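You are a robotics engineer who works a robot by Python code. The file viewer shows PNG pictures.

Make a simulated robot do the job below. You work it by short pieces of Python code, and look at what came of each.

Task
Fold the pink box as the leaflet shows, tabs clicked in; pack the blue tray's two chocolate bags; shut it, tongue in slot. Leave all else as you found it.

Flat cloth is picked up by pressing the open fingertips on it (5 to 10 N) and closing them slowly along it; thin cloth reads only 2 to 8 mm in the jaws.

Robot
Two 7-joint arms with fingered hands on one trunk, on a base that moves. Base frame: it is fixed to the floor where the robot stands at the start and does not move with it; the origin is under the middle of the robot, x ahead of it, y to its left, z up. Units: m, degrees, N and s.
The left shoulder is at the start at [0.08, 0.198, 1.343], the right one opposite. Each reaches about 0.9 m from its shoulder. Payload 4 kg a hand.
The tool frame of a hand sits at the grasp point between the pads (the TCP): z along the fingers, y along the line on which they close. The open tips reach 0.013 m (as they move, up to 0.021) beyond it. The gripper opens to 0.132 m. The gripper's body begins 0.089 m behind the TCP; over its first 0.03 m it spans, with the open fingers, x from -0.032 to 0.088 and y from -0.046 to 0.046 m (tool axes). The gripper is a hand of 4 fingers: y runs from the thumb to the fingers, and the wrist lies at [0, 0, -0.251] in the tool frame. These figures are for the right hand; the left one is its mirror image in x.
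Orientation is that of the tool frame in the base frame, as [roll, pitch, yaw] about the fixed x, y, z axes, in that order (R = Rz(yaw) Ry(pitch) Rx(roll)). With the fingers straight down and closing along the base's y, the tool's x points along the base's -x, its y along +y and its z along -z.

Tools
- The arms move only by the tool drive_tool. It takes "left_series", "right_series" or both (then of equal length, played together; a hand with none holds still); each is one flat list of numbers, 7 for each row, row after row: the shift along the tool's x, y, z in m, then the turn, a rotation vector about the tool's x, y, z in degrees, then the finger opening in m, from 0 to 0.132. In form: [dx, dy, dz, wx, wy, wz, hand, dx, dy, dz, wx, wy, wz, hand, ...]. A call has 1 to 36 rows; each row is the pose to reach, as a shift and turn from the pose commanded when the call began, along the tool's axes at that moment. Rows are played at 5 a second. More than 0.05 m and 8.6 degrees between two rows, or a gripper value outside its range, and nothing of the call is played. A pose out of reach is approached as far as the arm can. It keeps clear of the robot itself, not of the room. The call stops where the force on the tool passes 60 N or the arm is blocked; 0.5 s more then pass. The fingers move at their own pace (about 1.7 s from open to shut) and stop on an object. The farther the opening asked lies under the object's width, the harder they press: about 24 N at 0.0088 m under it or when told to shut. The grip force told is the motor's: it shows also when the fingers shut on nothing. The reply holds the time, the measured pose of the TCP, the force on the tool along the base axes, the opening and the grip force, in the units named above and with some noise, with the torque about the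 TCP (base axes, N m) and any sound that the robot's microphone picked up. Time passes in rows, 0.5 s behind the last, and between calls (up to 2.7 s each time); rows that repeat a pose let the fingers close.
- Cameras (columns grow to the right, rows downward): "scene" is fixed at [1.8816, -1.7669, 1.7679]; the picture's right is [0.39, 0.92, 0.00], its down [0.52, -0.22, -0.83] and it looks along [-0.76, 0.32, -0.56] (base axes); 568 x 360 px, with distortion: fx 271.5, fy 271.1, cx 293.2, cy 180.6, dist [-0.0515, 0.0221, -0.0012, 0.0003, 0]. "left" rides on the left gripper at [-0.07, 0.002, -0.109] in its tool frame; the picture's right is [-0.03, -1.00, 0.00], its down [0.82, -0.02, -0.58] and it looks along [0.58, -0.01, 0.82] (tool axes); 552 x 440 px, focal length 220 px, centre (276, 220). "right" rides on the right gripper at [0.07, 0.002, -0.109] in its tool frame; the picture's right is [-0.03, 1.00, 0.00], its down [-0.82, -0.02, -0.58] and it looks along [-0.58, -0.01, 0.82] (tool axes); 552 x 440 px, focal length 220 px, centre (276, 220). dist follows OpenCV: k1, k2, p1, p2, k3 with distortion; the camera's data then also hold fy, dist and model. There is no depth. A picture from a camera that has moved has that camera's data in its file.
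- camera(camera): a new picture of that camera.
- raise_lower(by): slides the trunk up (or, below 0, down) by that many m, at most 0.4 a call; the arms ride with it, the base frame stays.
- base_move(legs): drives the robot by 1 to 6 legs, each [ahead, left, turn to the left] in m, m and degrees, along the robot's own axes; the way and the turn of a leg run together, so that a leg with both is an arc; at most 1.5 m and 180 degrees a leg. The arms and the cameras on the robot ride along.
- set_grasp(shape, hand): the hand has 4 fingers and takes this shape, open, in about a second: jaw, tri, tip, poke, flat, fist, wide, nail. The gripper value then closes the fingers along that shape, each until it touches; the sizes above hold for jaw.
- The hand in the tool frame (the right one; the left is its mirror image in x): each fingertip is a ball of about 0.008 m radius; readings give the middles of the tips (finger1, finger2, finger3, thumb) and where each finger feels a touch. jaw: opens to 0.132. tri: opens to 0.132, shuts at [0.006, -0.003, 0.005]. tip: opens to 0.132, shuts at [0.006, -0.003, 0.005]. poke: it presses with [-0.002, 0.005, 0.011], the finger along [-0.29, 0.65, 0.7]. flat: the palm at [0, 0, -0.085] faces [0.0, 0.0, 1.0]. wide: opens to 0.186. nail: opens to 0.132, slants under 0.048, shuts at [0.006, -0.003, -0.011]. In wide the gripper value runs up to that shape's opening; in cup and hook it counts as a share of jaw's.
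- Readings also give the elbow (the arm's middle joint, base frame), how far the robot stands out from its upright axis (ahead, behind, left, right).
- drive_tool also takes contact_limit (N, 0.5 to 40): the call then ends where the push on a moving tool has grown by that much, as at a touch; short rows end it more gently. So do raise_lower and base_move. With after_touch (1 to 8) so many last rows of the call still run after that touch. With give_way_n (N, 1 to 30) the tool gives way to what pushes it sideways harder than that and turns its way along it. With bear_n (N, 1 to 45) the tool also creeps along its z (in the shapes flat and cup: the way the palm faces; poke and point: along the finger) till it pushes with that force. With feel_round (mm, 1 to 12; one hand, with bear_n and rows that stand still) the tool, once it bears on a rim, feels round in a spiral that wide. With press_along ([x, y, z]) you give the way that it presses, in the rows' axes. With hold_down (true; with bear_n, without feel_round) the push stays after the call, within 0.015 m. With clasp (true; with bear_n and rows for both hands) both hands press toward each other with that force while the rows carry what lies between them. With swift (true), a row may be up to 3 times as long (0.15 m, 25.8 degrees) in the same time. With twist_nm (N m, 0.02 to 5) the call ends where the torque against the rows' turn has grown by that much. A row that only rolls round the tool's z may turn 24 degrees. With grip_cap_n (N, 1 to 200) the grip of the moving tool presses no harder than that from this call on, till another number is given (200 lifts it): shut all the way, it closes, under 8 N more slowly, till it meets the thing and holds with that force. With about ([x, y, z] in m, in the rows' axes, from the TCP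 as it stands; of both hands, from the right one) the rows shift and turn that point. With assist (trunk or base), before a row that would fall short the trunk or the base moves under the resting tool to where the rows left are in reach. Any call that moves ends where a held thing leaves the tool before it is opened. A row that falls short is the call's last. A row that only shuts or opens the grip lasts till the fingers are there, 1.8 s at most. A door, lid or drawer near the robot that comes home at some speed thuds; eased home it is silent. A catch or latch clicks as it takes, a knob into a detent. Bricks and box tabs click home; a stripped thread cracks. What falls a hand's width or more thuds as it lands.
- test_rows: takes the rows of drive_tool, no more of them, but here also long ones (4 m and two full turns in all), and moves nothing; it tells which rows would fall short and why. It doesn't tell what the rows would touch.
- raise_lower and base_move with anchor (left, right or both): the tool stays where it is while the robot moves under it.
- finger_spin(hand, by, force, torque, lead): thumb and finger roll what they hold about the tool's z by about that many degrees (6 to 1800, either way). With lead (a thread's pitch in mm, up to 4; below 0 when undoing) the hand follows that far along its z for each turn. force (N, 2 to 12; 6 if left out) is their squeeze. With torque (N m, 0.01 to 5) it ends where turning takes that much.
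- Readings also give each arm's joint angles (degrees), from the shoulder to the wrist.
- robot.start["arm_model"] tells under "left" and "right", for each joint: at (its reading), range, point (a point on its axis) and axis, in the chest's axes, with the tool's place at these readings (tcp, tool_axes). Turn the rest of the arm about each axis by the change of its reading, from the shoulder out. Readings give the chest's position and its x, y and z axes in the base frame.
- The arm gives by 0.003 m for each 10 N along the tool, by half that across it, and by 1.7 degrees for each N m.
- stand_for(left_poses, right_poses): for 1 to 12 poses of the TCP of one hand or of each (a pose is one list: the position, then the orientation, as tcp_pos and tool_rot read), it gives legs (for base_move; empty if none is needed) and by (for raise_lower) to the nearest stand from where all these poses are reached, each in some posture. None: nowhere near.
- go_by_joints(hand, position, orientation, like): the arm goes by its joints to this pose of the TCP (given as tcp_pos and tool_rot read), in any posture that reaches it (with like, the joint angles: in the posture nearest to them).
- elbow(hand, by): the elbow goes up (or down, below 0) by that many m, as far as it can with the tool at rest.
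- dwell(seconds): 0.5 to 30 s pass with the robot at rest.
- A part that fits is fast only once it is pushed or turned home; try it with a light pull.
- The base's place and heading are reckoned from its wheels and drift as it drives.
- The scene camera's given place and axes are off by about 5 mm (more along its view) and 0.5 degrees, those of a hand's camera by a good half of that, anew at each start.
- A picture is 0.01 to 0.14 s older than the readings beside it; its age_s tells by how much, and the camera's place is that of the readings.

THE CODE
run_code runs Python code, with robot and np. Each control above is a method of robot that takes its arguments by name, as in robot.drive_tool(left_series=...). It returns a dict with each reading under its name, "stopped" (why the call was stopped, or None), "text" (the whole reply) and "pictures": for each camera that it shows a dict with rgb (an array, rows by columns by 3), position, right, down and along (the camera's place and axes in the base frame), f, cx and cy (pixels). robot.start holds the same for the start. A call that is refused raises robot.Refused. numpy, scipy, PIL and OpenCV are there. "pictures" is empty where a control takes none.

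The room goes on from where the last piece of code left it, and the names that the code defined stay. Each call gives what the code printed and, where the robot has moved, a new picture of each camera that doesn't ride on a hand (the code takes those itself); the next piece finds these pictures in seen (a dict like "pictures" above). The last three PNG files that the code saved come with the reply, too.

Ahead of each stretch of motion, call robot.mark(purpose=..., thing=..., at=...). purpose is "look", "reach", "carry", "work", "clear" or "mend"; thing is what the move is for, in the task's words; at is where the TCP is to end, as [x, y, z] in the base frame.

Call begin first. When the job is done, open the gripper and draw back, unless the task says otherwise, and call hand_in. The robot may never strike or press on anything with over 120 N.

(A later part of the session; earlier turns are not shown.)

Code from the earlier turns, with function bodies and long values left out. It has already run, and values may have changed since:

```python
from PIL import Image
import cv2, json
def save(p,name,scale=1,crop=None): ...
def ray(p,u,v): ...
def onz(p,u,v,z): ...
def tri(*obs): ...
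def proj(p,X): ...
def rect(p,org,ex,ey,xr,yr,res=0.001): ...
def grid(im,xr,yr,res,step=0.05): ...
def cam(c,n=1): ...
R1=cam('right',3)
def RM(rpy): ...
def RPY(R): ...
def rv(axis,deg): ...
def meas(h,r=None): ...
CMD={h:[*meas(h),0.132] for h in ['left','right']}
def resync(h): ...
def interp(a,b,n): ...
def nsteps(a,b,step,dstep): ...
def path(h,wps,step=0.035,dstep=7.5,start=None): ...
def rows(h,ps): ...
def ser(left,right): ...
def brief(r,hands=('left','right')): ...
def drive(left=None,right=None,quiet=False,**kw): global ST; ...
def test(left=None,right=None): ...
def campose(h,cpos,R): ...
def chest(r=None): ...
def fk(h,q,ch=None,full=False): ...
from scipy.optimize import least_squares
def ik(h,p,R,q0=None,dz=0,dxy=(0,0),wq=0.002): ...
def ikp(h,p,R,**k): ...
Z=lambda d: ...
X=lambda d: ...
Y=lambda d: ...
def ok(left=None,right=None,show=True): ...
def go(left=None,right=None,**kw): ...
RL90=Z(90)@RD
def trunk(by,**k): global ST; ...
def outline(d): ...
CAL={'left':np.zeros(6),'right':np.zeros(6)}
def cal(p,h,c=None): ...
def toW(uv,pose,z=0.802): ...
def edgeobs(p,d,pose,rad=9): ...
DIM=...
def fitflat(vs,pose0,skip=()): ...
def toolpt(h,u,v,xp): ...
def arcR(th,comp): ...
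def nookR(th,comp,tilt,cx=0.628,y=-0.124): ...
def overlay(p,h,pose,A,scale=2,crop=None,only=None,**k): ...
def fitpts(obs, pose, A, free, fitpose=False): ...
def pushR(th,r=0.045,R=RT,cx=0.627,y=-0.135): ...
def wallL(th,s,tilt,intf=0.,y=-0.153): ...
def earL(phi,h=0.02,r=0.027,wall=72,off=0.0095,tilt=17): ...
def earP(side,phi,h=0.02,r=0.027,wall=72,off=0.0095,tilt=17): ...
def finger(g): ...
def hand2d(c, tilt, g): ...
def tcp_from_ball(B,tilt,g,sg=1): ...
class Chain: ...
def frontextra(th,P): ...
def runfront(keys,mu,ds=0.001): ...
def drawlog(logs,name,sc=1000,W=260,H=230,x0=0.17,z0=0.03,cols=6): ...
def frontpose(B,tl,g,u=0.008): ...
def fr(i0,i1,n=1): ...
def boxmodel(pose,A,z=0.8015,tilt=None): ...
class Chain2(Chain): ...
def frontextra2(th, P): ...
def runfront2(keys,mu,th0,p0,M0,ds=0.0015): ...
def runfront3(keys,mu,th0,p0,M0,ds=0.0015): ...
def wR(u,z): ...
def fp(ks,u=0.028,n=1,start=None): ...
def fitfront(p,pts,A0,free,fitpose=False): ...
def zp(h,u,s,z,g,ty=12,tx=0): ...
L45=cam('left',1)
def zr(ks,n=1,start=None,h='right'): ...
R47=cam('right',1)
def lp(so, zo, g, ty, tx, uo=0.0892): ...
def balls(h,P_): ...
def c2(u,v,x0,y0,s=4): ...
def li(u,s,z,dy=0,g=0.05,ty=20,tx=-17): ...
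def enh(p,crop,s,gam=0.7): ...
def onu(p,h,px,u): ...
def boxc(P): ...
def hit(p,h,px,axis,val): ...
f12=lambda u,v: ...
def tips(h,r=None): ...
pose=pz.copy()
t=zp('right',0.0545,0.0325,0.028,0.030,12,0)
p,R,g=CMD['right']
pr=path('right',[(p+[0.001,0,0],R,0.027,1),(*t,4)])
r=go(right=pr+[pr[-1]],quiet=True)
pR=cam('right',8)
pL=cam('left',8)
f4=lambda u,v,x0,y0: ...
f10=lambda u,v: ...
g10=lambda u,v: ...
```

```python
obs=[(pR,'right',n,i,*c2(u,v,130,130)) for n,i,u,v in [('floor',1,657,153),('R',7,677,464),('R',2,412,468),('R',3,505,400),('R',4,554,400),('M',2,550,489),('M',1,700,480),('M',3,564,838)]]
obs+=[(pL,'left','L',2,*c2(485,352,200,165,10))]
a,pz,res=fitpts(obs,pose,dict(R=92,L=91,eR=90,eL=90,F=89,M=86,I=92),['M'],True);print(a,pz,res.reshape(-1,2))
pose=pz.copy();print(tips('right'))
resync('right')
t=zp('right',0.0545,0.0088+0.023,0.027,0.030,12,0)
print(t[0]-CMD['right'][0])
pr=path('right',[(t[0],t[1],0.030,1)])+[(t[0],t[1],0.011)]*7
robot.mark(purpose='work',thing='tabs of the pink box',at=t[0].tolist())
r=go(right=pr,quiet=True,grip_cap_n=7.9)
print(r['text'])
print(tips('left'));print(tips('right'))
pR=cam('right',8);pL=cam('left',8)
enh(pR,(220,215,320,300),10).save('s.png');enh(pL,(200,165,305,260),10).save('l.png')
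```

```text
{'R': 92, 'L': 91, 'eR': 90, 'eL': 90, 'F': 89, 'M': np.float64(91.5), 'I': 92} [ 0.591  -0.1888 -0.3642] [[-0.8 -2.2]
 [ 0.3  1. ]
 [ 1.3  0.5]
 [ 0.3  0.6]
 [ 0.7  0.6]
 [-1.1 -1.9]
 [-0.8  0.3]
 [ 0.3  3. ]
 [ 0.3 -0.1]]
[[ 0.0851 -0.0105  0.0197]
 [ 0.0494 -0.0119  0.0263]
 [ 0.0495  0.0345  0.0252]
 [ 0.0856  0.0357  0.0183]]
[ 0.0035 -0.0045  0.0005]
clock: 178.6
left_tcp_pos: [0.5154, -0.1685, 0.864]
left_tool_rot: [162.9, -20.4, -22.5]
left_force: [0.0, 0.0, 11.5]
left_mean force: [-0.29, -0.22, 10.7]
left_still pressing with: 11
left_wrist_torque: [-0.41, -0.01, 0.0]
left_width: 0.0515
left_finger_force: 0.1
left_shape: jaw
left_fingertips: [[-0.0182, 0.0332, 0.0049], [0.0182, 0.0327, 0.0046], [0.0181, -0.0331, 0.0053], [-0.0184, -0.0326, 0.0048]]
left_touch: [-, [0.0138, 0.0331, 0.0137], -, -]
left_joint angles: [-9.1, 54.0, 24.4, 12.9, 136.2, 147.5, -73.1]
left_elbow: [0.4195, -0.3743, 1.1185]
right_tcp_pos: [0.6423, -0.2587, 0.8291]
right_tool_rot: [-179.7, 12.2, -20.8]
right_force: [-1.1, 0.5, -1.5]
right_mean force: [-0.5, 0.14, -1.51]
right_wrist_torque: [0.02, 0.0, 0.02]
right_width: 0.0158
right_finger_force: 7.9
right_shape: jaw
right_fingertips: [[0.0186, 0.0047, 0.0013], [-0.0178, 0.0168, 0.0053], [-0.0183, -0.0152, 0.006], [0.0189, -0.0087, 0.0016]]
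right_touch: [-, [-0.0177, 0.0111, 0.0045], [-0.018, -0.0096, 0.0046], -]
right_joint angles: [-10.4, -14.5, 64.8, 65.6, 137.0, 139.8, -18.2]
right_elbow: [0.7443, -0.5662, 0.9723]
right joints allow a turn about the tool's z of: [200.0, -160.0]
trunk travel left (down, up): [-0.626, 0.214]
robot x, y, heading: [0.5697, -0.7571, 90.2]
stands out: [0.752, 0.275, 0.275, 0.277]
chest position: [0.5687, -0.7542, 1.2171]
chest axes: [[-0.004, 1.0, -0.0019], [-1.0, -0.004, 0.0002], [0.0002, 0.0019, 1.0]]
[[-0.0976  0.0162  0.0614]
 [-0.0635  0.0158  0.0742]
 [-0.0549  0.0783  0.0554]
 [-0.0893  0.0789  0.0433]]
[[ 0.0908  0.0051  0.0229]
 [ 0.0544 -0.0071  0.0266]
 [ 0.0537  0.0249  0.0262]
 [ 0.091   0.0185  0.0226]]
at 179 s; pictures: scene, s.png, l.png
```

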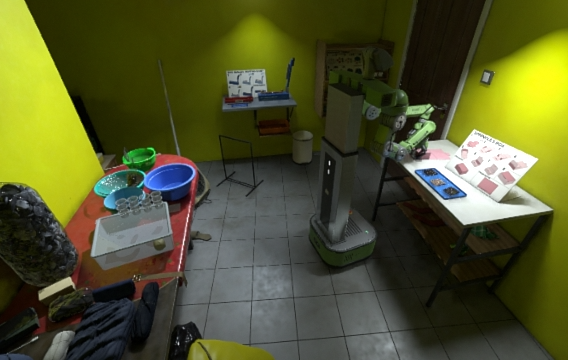

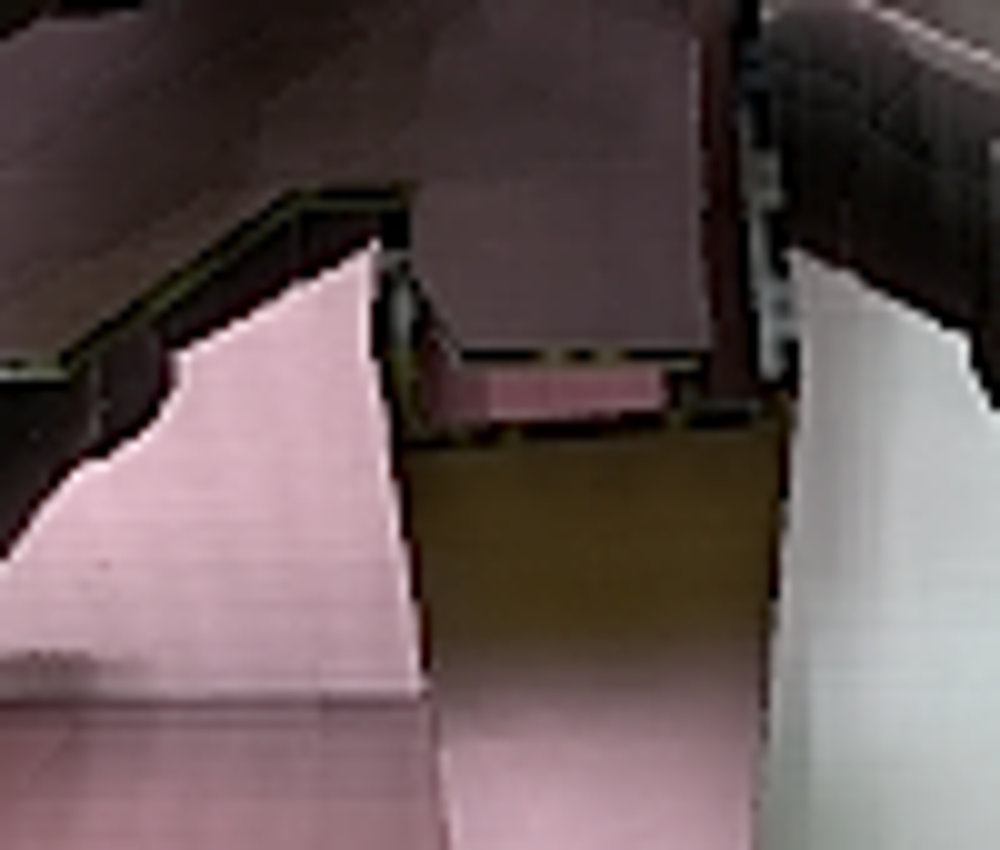

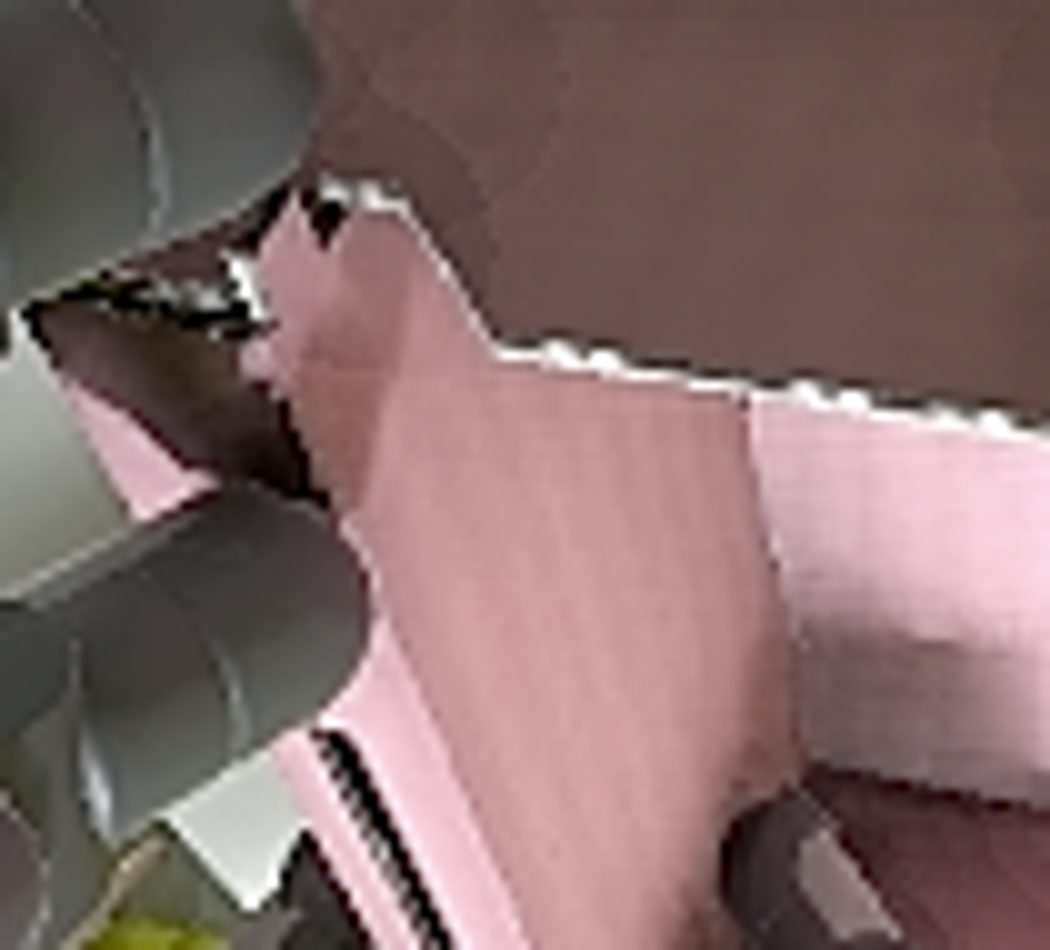

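```python
p,R,g=CMD['right']
r=go(right=[(p,R,0.006)]*2,quiet=True,grip_cap_n=14)
print(r['text'])
print(tips('left'));print(tips('right'))
pR=cam('right',8);pL=cam('left',8)
enh(pR,(220,215,320,300),10).save('s.png');enh(pL,(200,165,305,260),10).save('l.png')
```

```text
clock: 184.1
left_tcp_pos: [0.5154, -0.1678, 0.8632]
left_tool_rot: [162.9, -20.3, -22.4]
left_force: [1.2, 1.2, 10.8]
left_mean force: [-0.13, 0.35, 10.49]
left_still pressing with: 11
left_wrist_torque: [-0.43, 0.07, 0.07]
left_width: 0.0502
left_finger_force: 0.0
left_shape: jaw
left_fingertips: [[-0.0182, 0.0332, 0.0049], [0.0182, 0.0327, 0.0046], [0.0181, -0.0331, 0.0053], [-0.0184, -0.0326, 0.0048]]
left_touch: [-, [0.0138, 0.0338, 0.014], -, [-0.0126, -0.0354, 0.0135]]
left_joint angles: [-9.1, 54.1, 24.0, 13.1, 136.3, 147.3, -72.8]
left_elbow: [0.418, -0.3685, 1.119]
right_tcp_pos: [0.6424, -0.2588, 0.8291]
right_tool_rot: [-179.7, 12.2, -20.8]
right_force: [0.3, -0.6, -1.7]
right_mean force: [-0.23, -0.17, -1.25]
right_wrist_torque: [-0.01, 0.0, 0.02]
right_width: 0.0127
right_finger_force: 13.6
right_shape: jaw
right_fingertips: [[0.019, 0.0042, 0.0], [-0.0184, 0.0151, 0.0059], [-0.0178, -0.014, 0.0055], [0.0194, -0.0072, 0.0021]]
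right_touch: [-, [-0.018, 0.01, 0.0048], [-0.0176, -0.0089, 0.0049], -]
right_joint angles: [-10.4, -14.5, 64.9, 65.6, 136.9, 139.9, -18.2]
right_elbow: [0.7443, -0.5662, 0.9723]
right joints allow a turn about the tool's z of: [200.0, -160.0]
trunk travel left (down, up): [-0.626, 0.214]
robot x, y, heading: [0.5697, -0.7571, 90.2]
stands out: [0.752, 0.275, 0.275, 0.277]
chest position: [0.5687, -0.7541, 1.2171]
chest axes: [[-0.004, 1.0, -0.002], [-1.0, -0.004, 0.0002], [0.0002, 0.002, 1.0]]
heard: click, click
[[-0.0978  0.0168  0.0606]
 [-0.0637  0.0165  0.0734]
 [-0.0552  0.079   0.0546]
 [-0.0896  0.0795  0.0425]]
[[ 0.0916  0.0055  0.0241]
 [ 0.0538 -0.0054  0.0261]
 [ 0.0544  0.0237  0.0266]
 [ 0.0915  0.0169  0.022 ]]
at 187 s; pictures: scene, s.png, l.png
```

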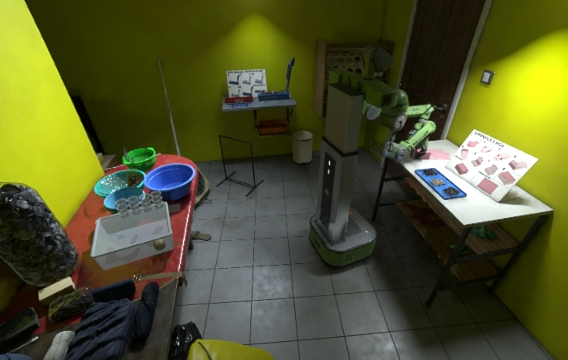

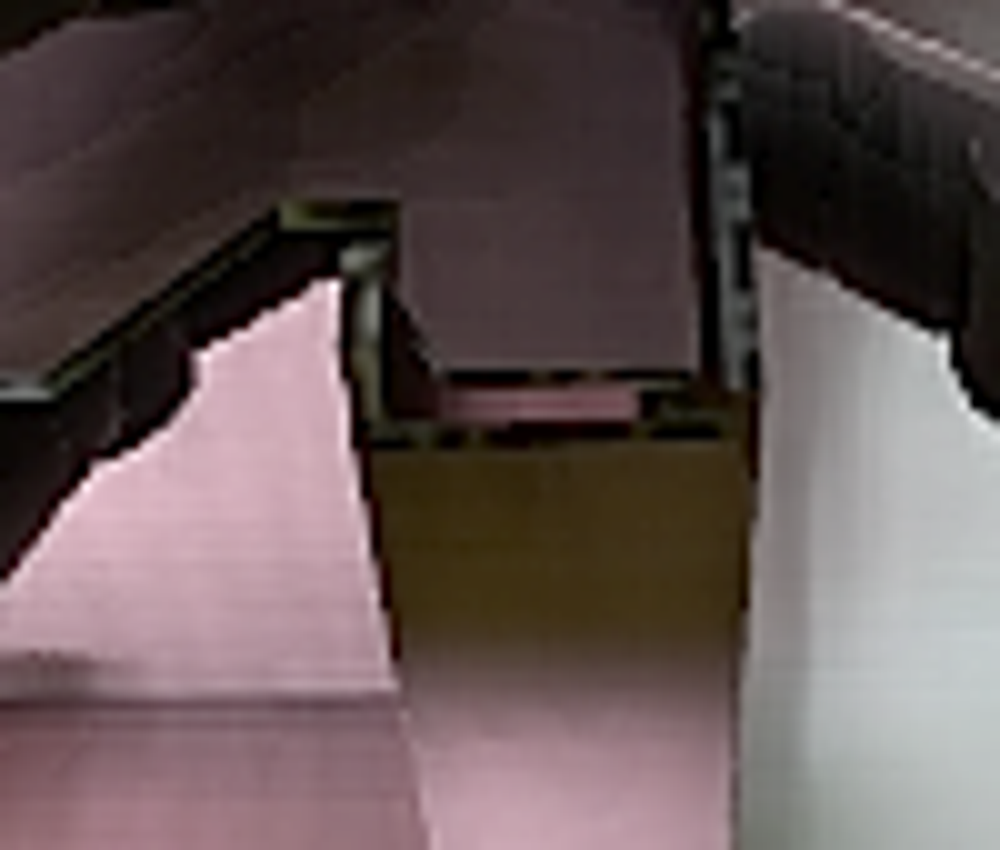

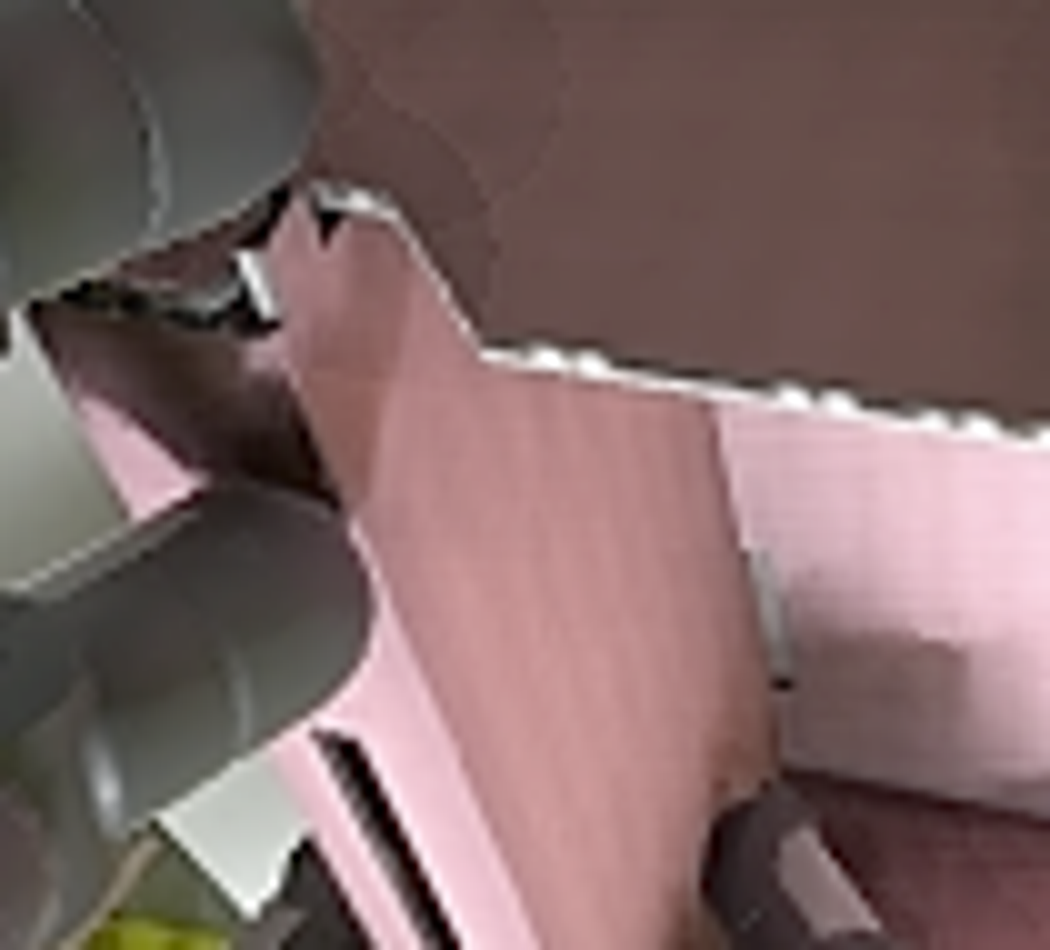

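```python
def fingerplane(p,h,xs=0.018,res=0.0003):
    # rectify a hand picture onto the plane of the finger row nearest the camera (tool y,z)
    sg=1 if h=='right' else -1
    A=np.array([[-0.03,1,0],[-0.82,-0.02,-0.58],[-0.58,-0.01,0.82]]) if h=='right' else np.array([[-0.03,-1,0],[0.82,-0.02,-0.58],[0.58,-0.01,0.82]])
    q=dict(p);q['position']=np.array([sg*0.07,0.002,-0.109]);q['right'],q['down'],q['along']=A
    im=rect(cal(q,h),[sg*xs,0,0],[0,1,0],[0,0,-1],(-0.1,0.1),(-0.02,0.1),res)
    im=(255*(im/255.)**0.6).astype(np.uint8).copy()
    for y in np.arange(-0.1,0.1,0.02): cv2.line(im,(int((y+0.1)/res),0),(int((y+0.1)/res),im.shape[0]),(0,255,255),1)
    for z in np.arange(-0.02,0.1,0.02): cv2.line(im,(0,int((0.1-z)/res)),(im.shape[1],int((0.1-z)/res)),(0,255,255),1)
    return im
ims=[fingerplane(L45,'left'),fingerplane(pL,'left'),fingerplane(R47,'right'),fingerplane(pR,'right')]
Image.fromarray(np.vstack([np.hstack(ims[:2]),np.hstack(ims[2:])])).save('l.png')
Image.fromarray(rect(cal(R1,'right'),[0,0,0.81],[1,0,0],[0,1,0],(0.74,1.16),(-0.47,-0.19),0.00035)).save('r.png')
save(R1,'s.png',2)
```

```text
at 187 s; pictures: l.png, r.png, s.png
```

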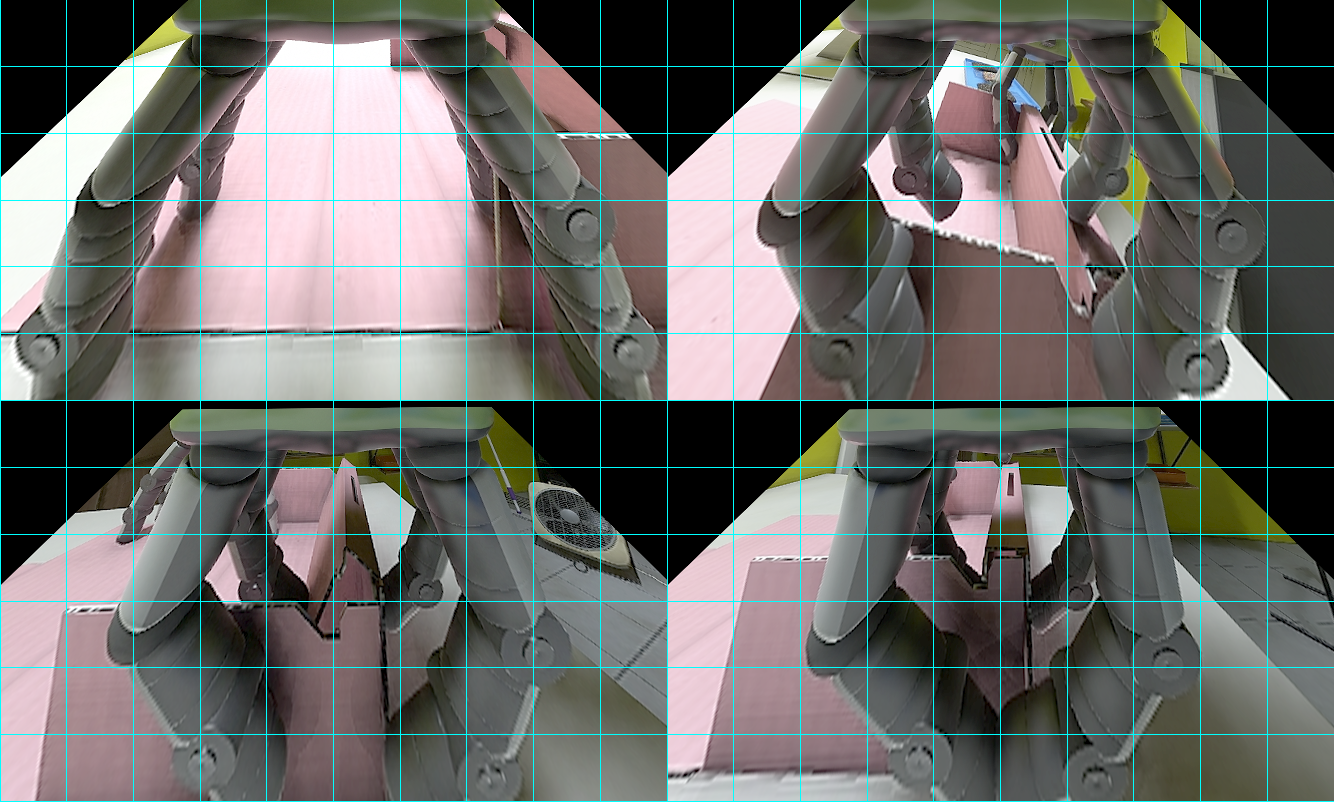

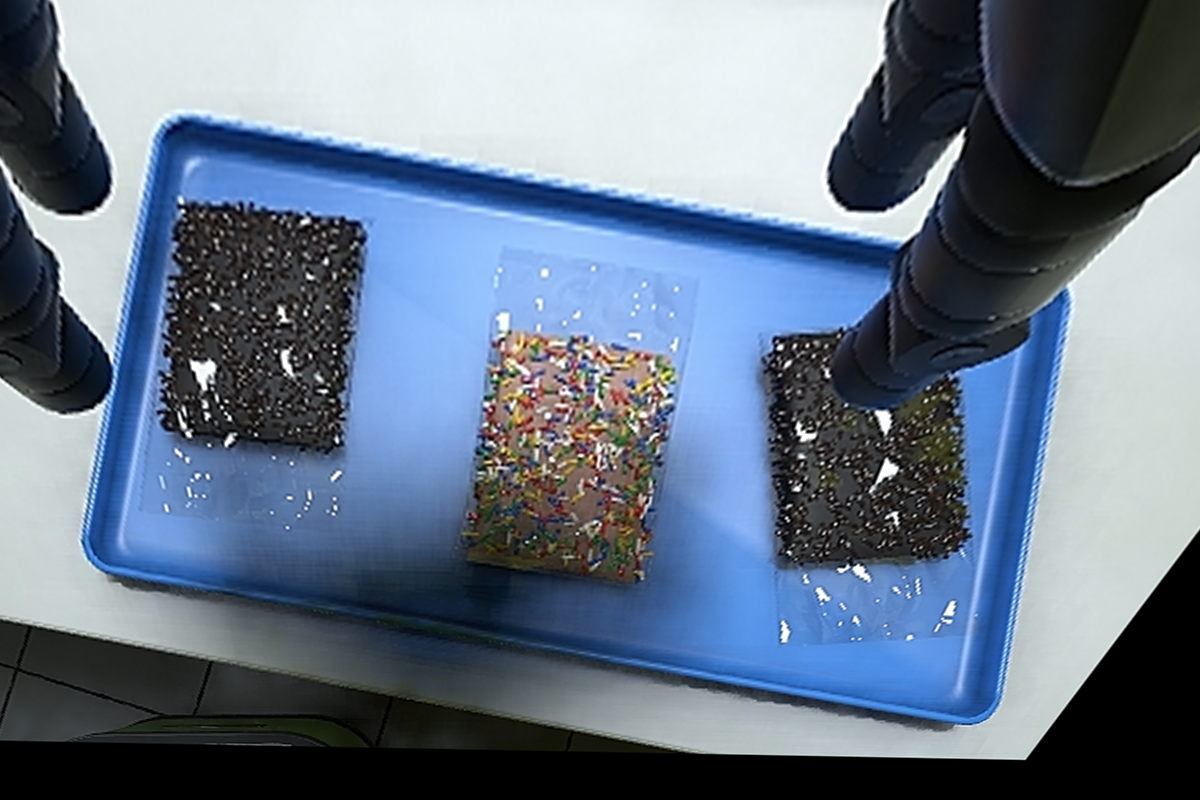

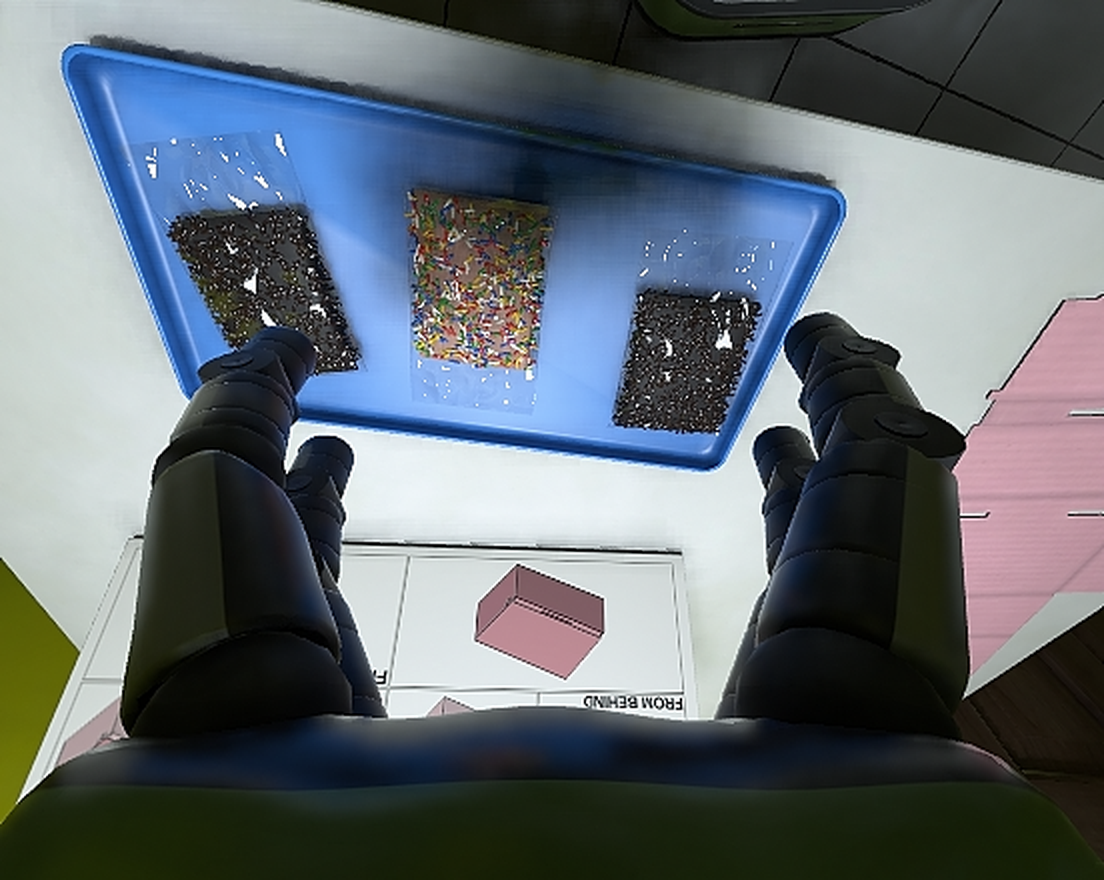

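```python
pR=cam('right',6);pL=cam('left',6)
HOME=dict(R=91,L=91,eR=90,eL=90,F=90,M=90,I=90)
DIM['Hf']=0.0615
Image.fromarray(overlay(pR,'right',pose,HOME,scale=3,crop=(60,100,400,380))).save('r.png')
Image.fromarray(overlay(pL,'left',pose,HOME,scale=3,crop=(170,80,552,380))).save('l.png')
def BT(ps,pitch=0.):
    # box frame (u,s,z) -> base; pitch lifts the back, about the front bottom edge
    R0=Z(np.degrees(ps[2]));o=np.array([ps[0],ps[1],0.801])+R0@[0,-DIM['D']/2,0]
    R=R0@X(pitch) if pitch else R0
    e=np.array([0,-0.001,-0.001])
    return R,o+R0@e-R@e
def ride(h,ps0,p0,ps1,p1,start=None):
    R0,t0=BT(ps0,p0);R1,t1=BT(ps1,p1);p,R,g=start or CMD[h]
    return R1@R0.T@(p-t0)+t1,R1@R0.T@R,g
pose1=np.array([0.575,-0.31+DIM['D']/2,1e-6])
N=9;pr=[tuple(CMD['right'])]*2
for i in range(1,N+1):
    s=i/N;s2=np.clip((i-3)/(N-3),0,1)
    pr.append(ride('right',pose,0,pose+(pose1-pose)*s,25*s2))
print(pr[-1][0],RPY(pr[-1][1]))
p0,R0=meas('left')
hov=np.array([0.575-0.0576,-0.062,0.965])
pl=path('left',[(p0+[-0.003,0,0.012],R0,0.05,1),(p0+[-0.006,0.003,0.045],R0,0.05,1),(p0+[-0.004,0.025,0.08],interp((p0,R0,0),(p0,RL90,0),4)[0][1],0.045,2),(hov,RL90,0.04,7)])
test(pl,pr)
```

```text
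[ 0.6481 -0.3144  0.8306] [-154.5117   10.8613    5.1332]
every row is in reach
left fingertips at the last pose, as now bent (base frame): [[0.501, -0.096, 0.956], [0.537, -0.096, 0.956], [0.537, -0.03, 0.956], [0.501, -0.03, 0.956]]
right fingertips at the last pose, as now bent (base frame): [[0.667, -0.317, 0.826], [0.631, -0.328, 0.824], [0.631, -0.302, 0.836], [0.667, -0.306, 0.829]]
at 192 s; pictures: scene, r.png, l.png
```

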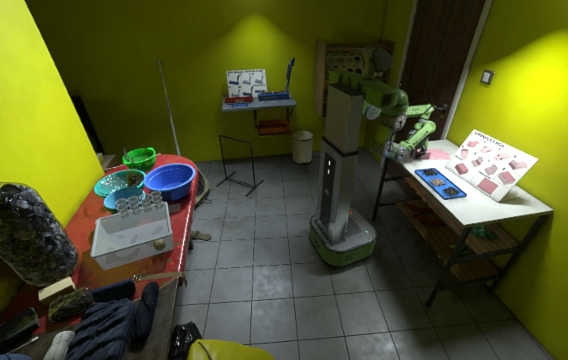

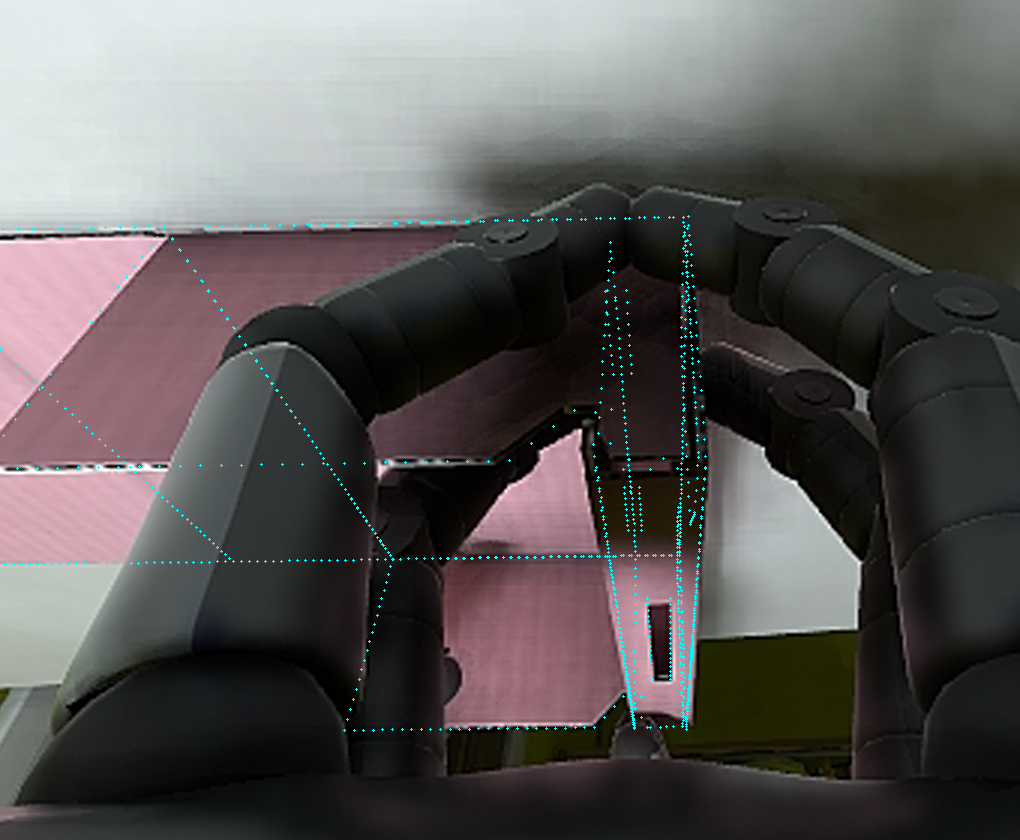

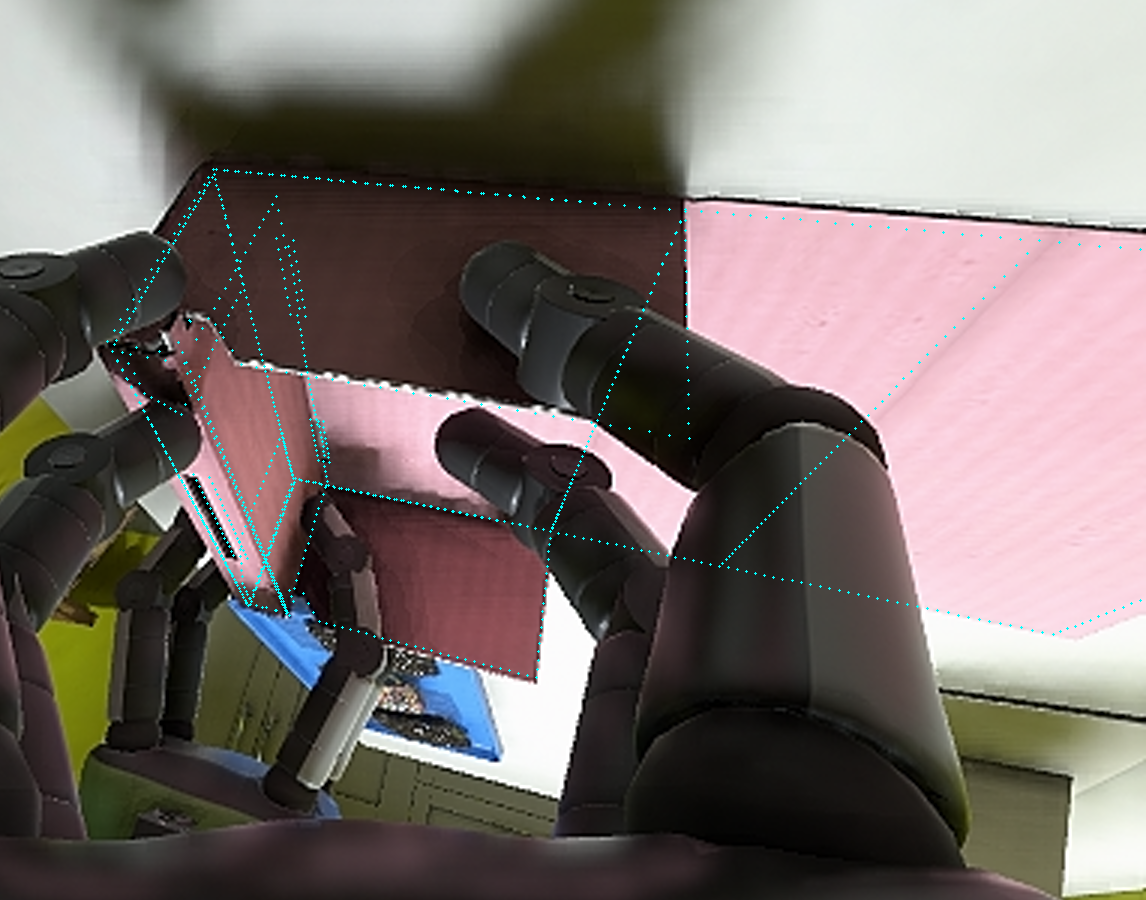

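```python
CMD['left'][0]=p0-np.array([0,0,0.0033]);CMD['left'][1]=R0
robot.mark(purpose='work',thing='back wall of the pink box',at=pr[-1][0].tolist())
r=go(pl,pr,grip_cap_n=18)
print(meas('left')[0]-pl[-1][0],meas('right')[0]-pr[-1][0],r['right_fingertips'])
pose=pose1.copy()
pR=cam('right',4);pL=cam('left',4)
def box3(ps,A,pitch=0.):
    m=boxmodel(np.array([0,DIM['D']/2,1e-9]),A,z=0.0);R,t=BT(ps,pitch)
    return {k:v@R.T+t for k,v in m.items()}
def ov(p,h,m,scale=2,crop=None,only=None):
    q=cal(p,h) if h in CAL else p
    im=cv2.resize(p['rgb'],None,fx=scale,fy=scale,interpolation=cv2.INTER_CUBIC)
    for n,poly in m.items():
        if only and n not in only: continue
        for a_,b_ in zip(poly,np.roll(poly,-1,0)):
            pts=a_+(b_-a_)*np.linspace(0,1,max(2,int(np.linalg.norm(b_-a_)/0.003)))[:,None]
            pts=pts[(pts-q['position'])@q['along']>0.01]
            if len(pts)==0: continue
            for u in (proj(q,pts)+0.5)*scale-0.5:
                if abs(u).max()<1e4: cv2.circle(im,(int(round(u[0])),int(round(u[1]))),1,(0,255,255),-1)
    if crop: im=im[crop[1]*scale:crop[3]*scale,crop[0]*scale:crop[2]*scale]
    return Image.fromarray(im)
m=box3(pose,HOME,25)
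ON=['floor','R','L','M','slot','B','D','T']
ov(pR,'right',m,only=ON).save('r.png');ov(pL,'left',m,only=ON).save('l.png')
```

```text
clock: 195.4
left_tcp_pos: [0.5181, -0.0624, 0.9651]
left_tool_rot: [-179.9, -0.1, 0.1]
left_force: [-0.2, 0.2, 0.3]
left_wrist_torque: [0.01, 0.0, 0.02]
left_width: 0.0392
left_finger_force: 0.1
right_tcp_pos: [0.6487, -0.3146, 0.8311]
right_tool_rot: [-154.4, 10.7, 5.4]
right_force: [-0.9, -0.3, -0.4]
right_wrist_torque: [0.0, -0.01, 0.02]
right_width: 0.0127
right_finger_force: 17.9
right_touch: [-, [-0.0184, 0.0101, 0.0038], [-0.0179, -0.0099, 0.0038], -]
left joints allow a turn about the tool's z of: [140.0, -210.0]
right joints allow a turn about the tool's z of: [200.0, -150.0]
[ 0.0007 -0.0004  0.0001] [ 0.0006 -0.0002  0.0005] [[0.0179, 0.0032, 0.0], [-0.0181, 0.015, 0.0041], [-0.0178, -0.014, 0.0055], [0.0194, -0.0072, 0.0021]]
at 197 s; pictures: scene, r.png, l.png
```

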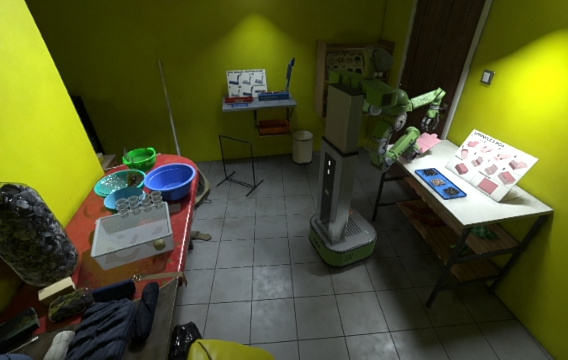

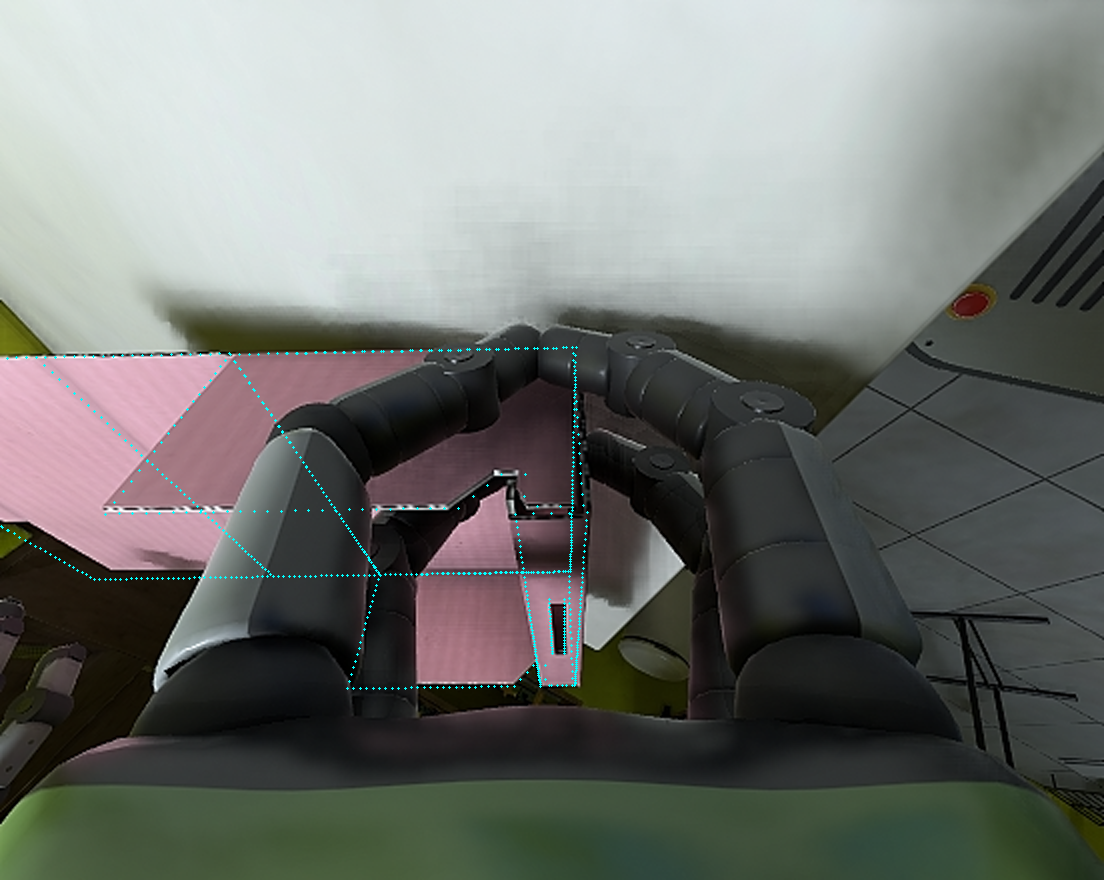

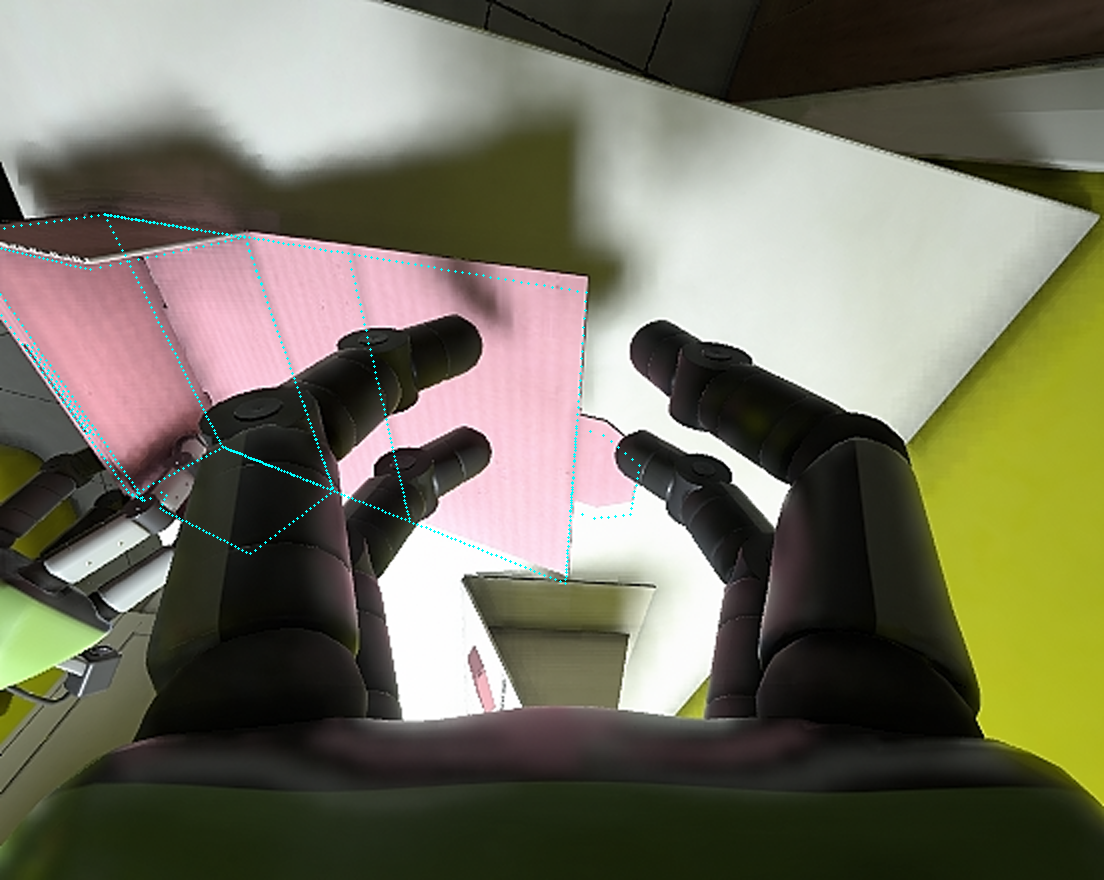

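```python
def fit3(obs,ps,A,pitch,free):
    # obs: (picture,hand,panel,vertex,u2x,v2x); free: keys of A, or x,y,yaw,pitch
    def un(x):
        a=dict(A);p=np.array(ps,float);pt=pitch
        for k,v in zip(free,x):
            if k=='x': p[0]+=v*1e-3
            elif k=='y': p[1]+=v*1e-3
            elif k=='yaw': p[2]+=np.radians(v)
            elif k=='pitch': pt=pitch+v
            else: a[k]=A.get(k,0.)+v
        return p,a,pt
    def f(x):
        m=box3(*un(x))
        return np.concatenate([proj(cal(p,h),m[n][i])[0]-(np.array([u,v])/2-0.25) for p,h,n,i,u,v in obs])
    s=least_squares(f,np.full(len(free),0.01),diff_step=None,x_scale=1.0)
    p,a,pt=un(s.x);print(np.round(p,4),'pitch %.1f'%pt,{k:round(float(a[k]),1) for k in free if k in a},'res',np.round(s.fun,1).reshape(-1,2).tolist())
    return p,a,pt
obs=[(pL,'left','D',3,588,276),(pL,'left','D',2,567,578),(pL,'left','B',0,247,231),(pL,'left','T',0,581,414),(pL,'left','floor',0,103,212),(pR,'right','B',1,228,354),(pR,'right','R',1,104,508),(pR,'right','D',3,84,569)]
pf,af,ptf=fit3(obs,pose,HOME,25,['x','y','yaw','pitch','B'])
m=box3(pf,af,ptf);print(np.round(m['D'],4))
ov(pL,'left',m,only=ON).save('l.png')
```

```text
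[ 0.5736 -0.2514  0.0078] pitch 24.4 {'B': 0.5} res [[1.9, 3.1], [1.9, -0.4], [0.5, 0.4], [0.5, 2.9], [0.9, 0.0], [0.4, -0.2], [0.6, 0.6], [7.4, 4.5]]
[[ 0.4927 -0.1478  0.8751]
 [ 0.6528 -0.1466  0.8751]
 [ 0.6521 -0.0491  0.9203]
 [ 0.4919 -0.0503  0.9203]]
at 197 s; pictures: l.png
```

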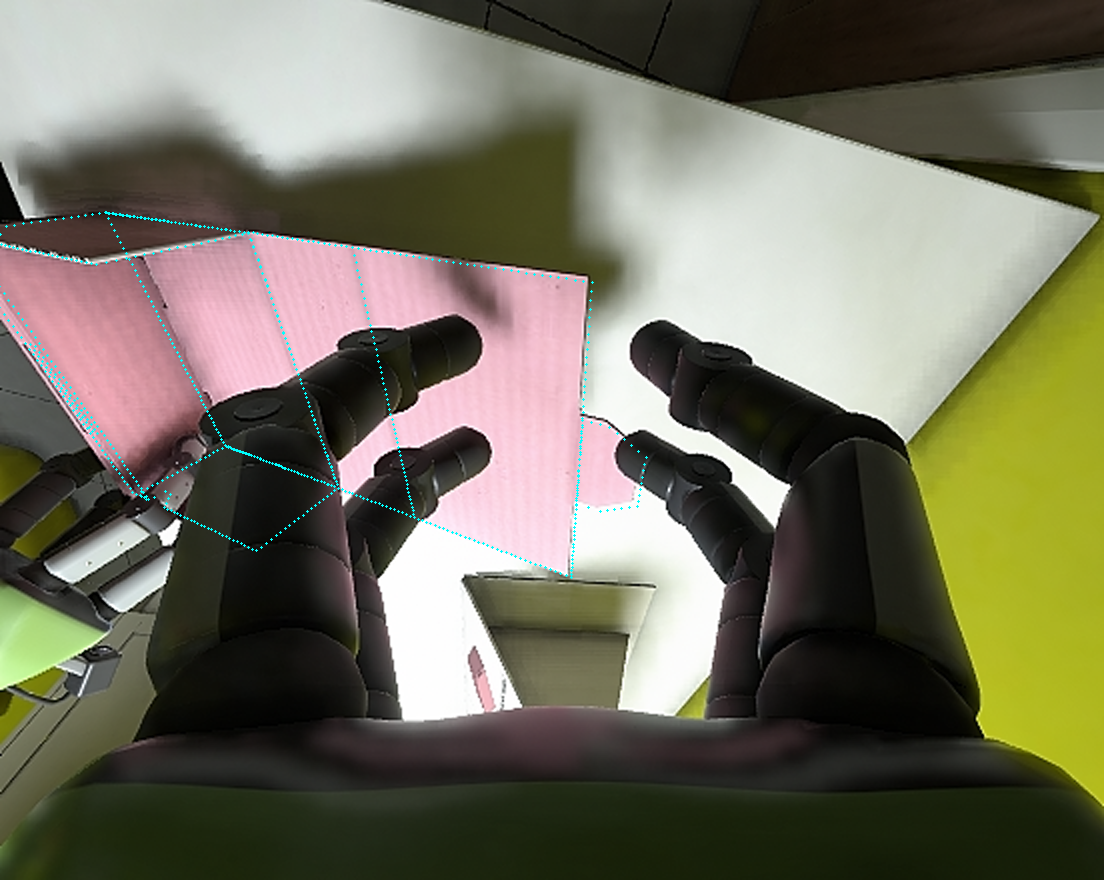

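```python
pose=np.array([0.573,-0.2518,0.006])
def lidpt(P,B,D,l,n,u=0.,ps=None):
    # point at l along the lid from its crease, n off its inner face
    b,d=np.radians([B,B+D]);s=DIM['D']+DIM['Hb']*np.cos(b)+l*np.cos(d)-n*np.sin(d);z=DIM['Hb']*np.sin(b)+l*np.sin(d)+n*np.cos(d)
    R,t=BT(pose if ps is None else ps,P);return R@[u,s,z]+t
def byfar(h,Bp,g,tx=0,ty=0,x=0.):
    R=Z(np.degrees(pose[2]))@X(tx)@Y(ty if h=='right' else -ty)@RL90
    return Bp-R@np.array([x,-(g/2+0.008),0.005]),R,g
UL=-0.0575
b0=lidpt(24.4,0,0,0.1075,0,UL);print(b0)
pl=path('left',[(*byfar('left',b0+[0,0.014,0.012],0.04),1),(*byfar('left',b0+[0,0.0125,-0.007],0.04),1)])
pr=[tuple(CMD['right'])]*3
pl.append(byfar('left',lidpt(24.4,0,0,0.1105,-0.0095,UL),0.04))
N=8
for i in range(1,N+1):
    s=i/N;P=24.4*(1-s);l=0.1105-0.0205*min(1,s*1.15)
    pl.append(byfar('left',lidpt(P,45*s,45*s,l,-0.008,UL),0.04))
    pr.append(ride('right',pose1,25,pose1,25*(1-s)))
for w in pl: print(np.round(w[0],4))
robot.mark(purpose='work',thing='back wall of the pink box',at=pl[-1][0].tolist())
r=go(pl,pr)
pR=cam('right',4);pL=cam('left',4)
m=box3(pose,dict(HOME,B=45,D=45),0)
ov(pR,'right',m,only=ON).save('r.png');ov(pL,'left',m,only=ON).save('l.png')
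```

```text
[ 0.5143 -0.0499  0.9191]
[ 0.5145 -0.0639  0.9361]
[ 0.5145 -0.0654  0.9171]
[ 0.5144 -0.0712  0.9166]
[ 0.5145 -0.0797  0.9279]
[ 0.5145 -0.0894  0.9358]
[ 0.5146 -0.1008  0.9416]
[ 0.5147 -0.1134  0.9452]
[ 0.5147 -0.1269  0.9467]
[ 0.5148 -0.1411  0.946 ]
[ 0.5149 -0.1556  0.9432]
[ 0.515  -0.1701  0.9413]
clock: 199.8
left_tcp_pos: [0.514, -0.1707, 0.9387]
left_tool_rot: [-179.8, -0.1, 0.0]
left_force: [-1.4, 0.5, -0.4]
left_wrist_torque: [-0.03, 0.01, -0.01]
left_width: 0.0402
left_finger_force: 0.1
left_touch: [-, -, [0.019, -0.0222, 0.0034], -]
right_tcp_pos: [0.6487, -0.3006, 0.8285]
right_tool_rot: [-179.9, 11.9, 0.2]
right_force: [0.2, -0.2, 0.9]
right_wrist_torque: [0.05, -0.03, 0.06]
right_width: 0.0128
right_finger_force: 18.2
right_touch: [-, [-0.0182, 0.0116, 0.0038], [-0.0185, -0.0083, 0.0039], -]
left joints allow a turn about the tool's z of: [130.0, -230.0]
right joints allow a turn about the tool's z of: [230.0, -130.0]
at 201 s; pictures: scene, r.png, l.png
```

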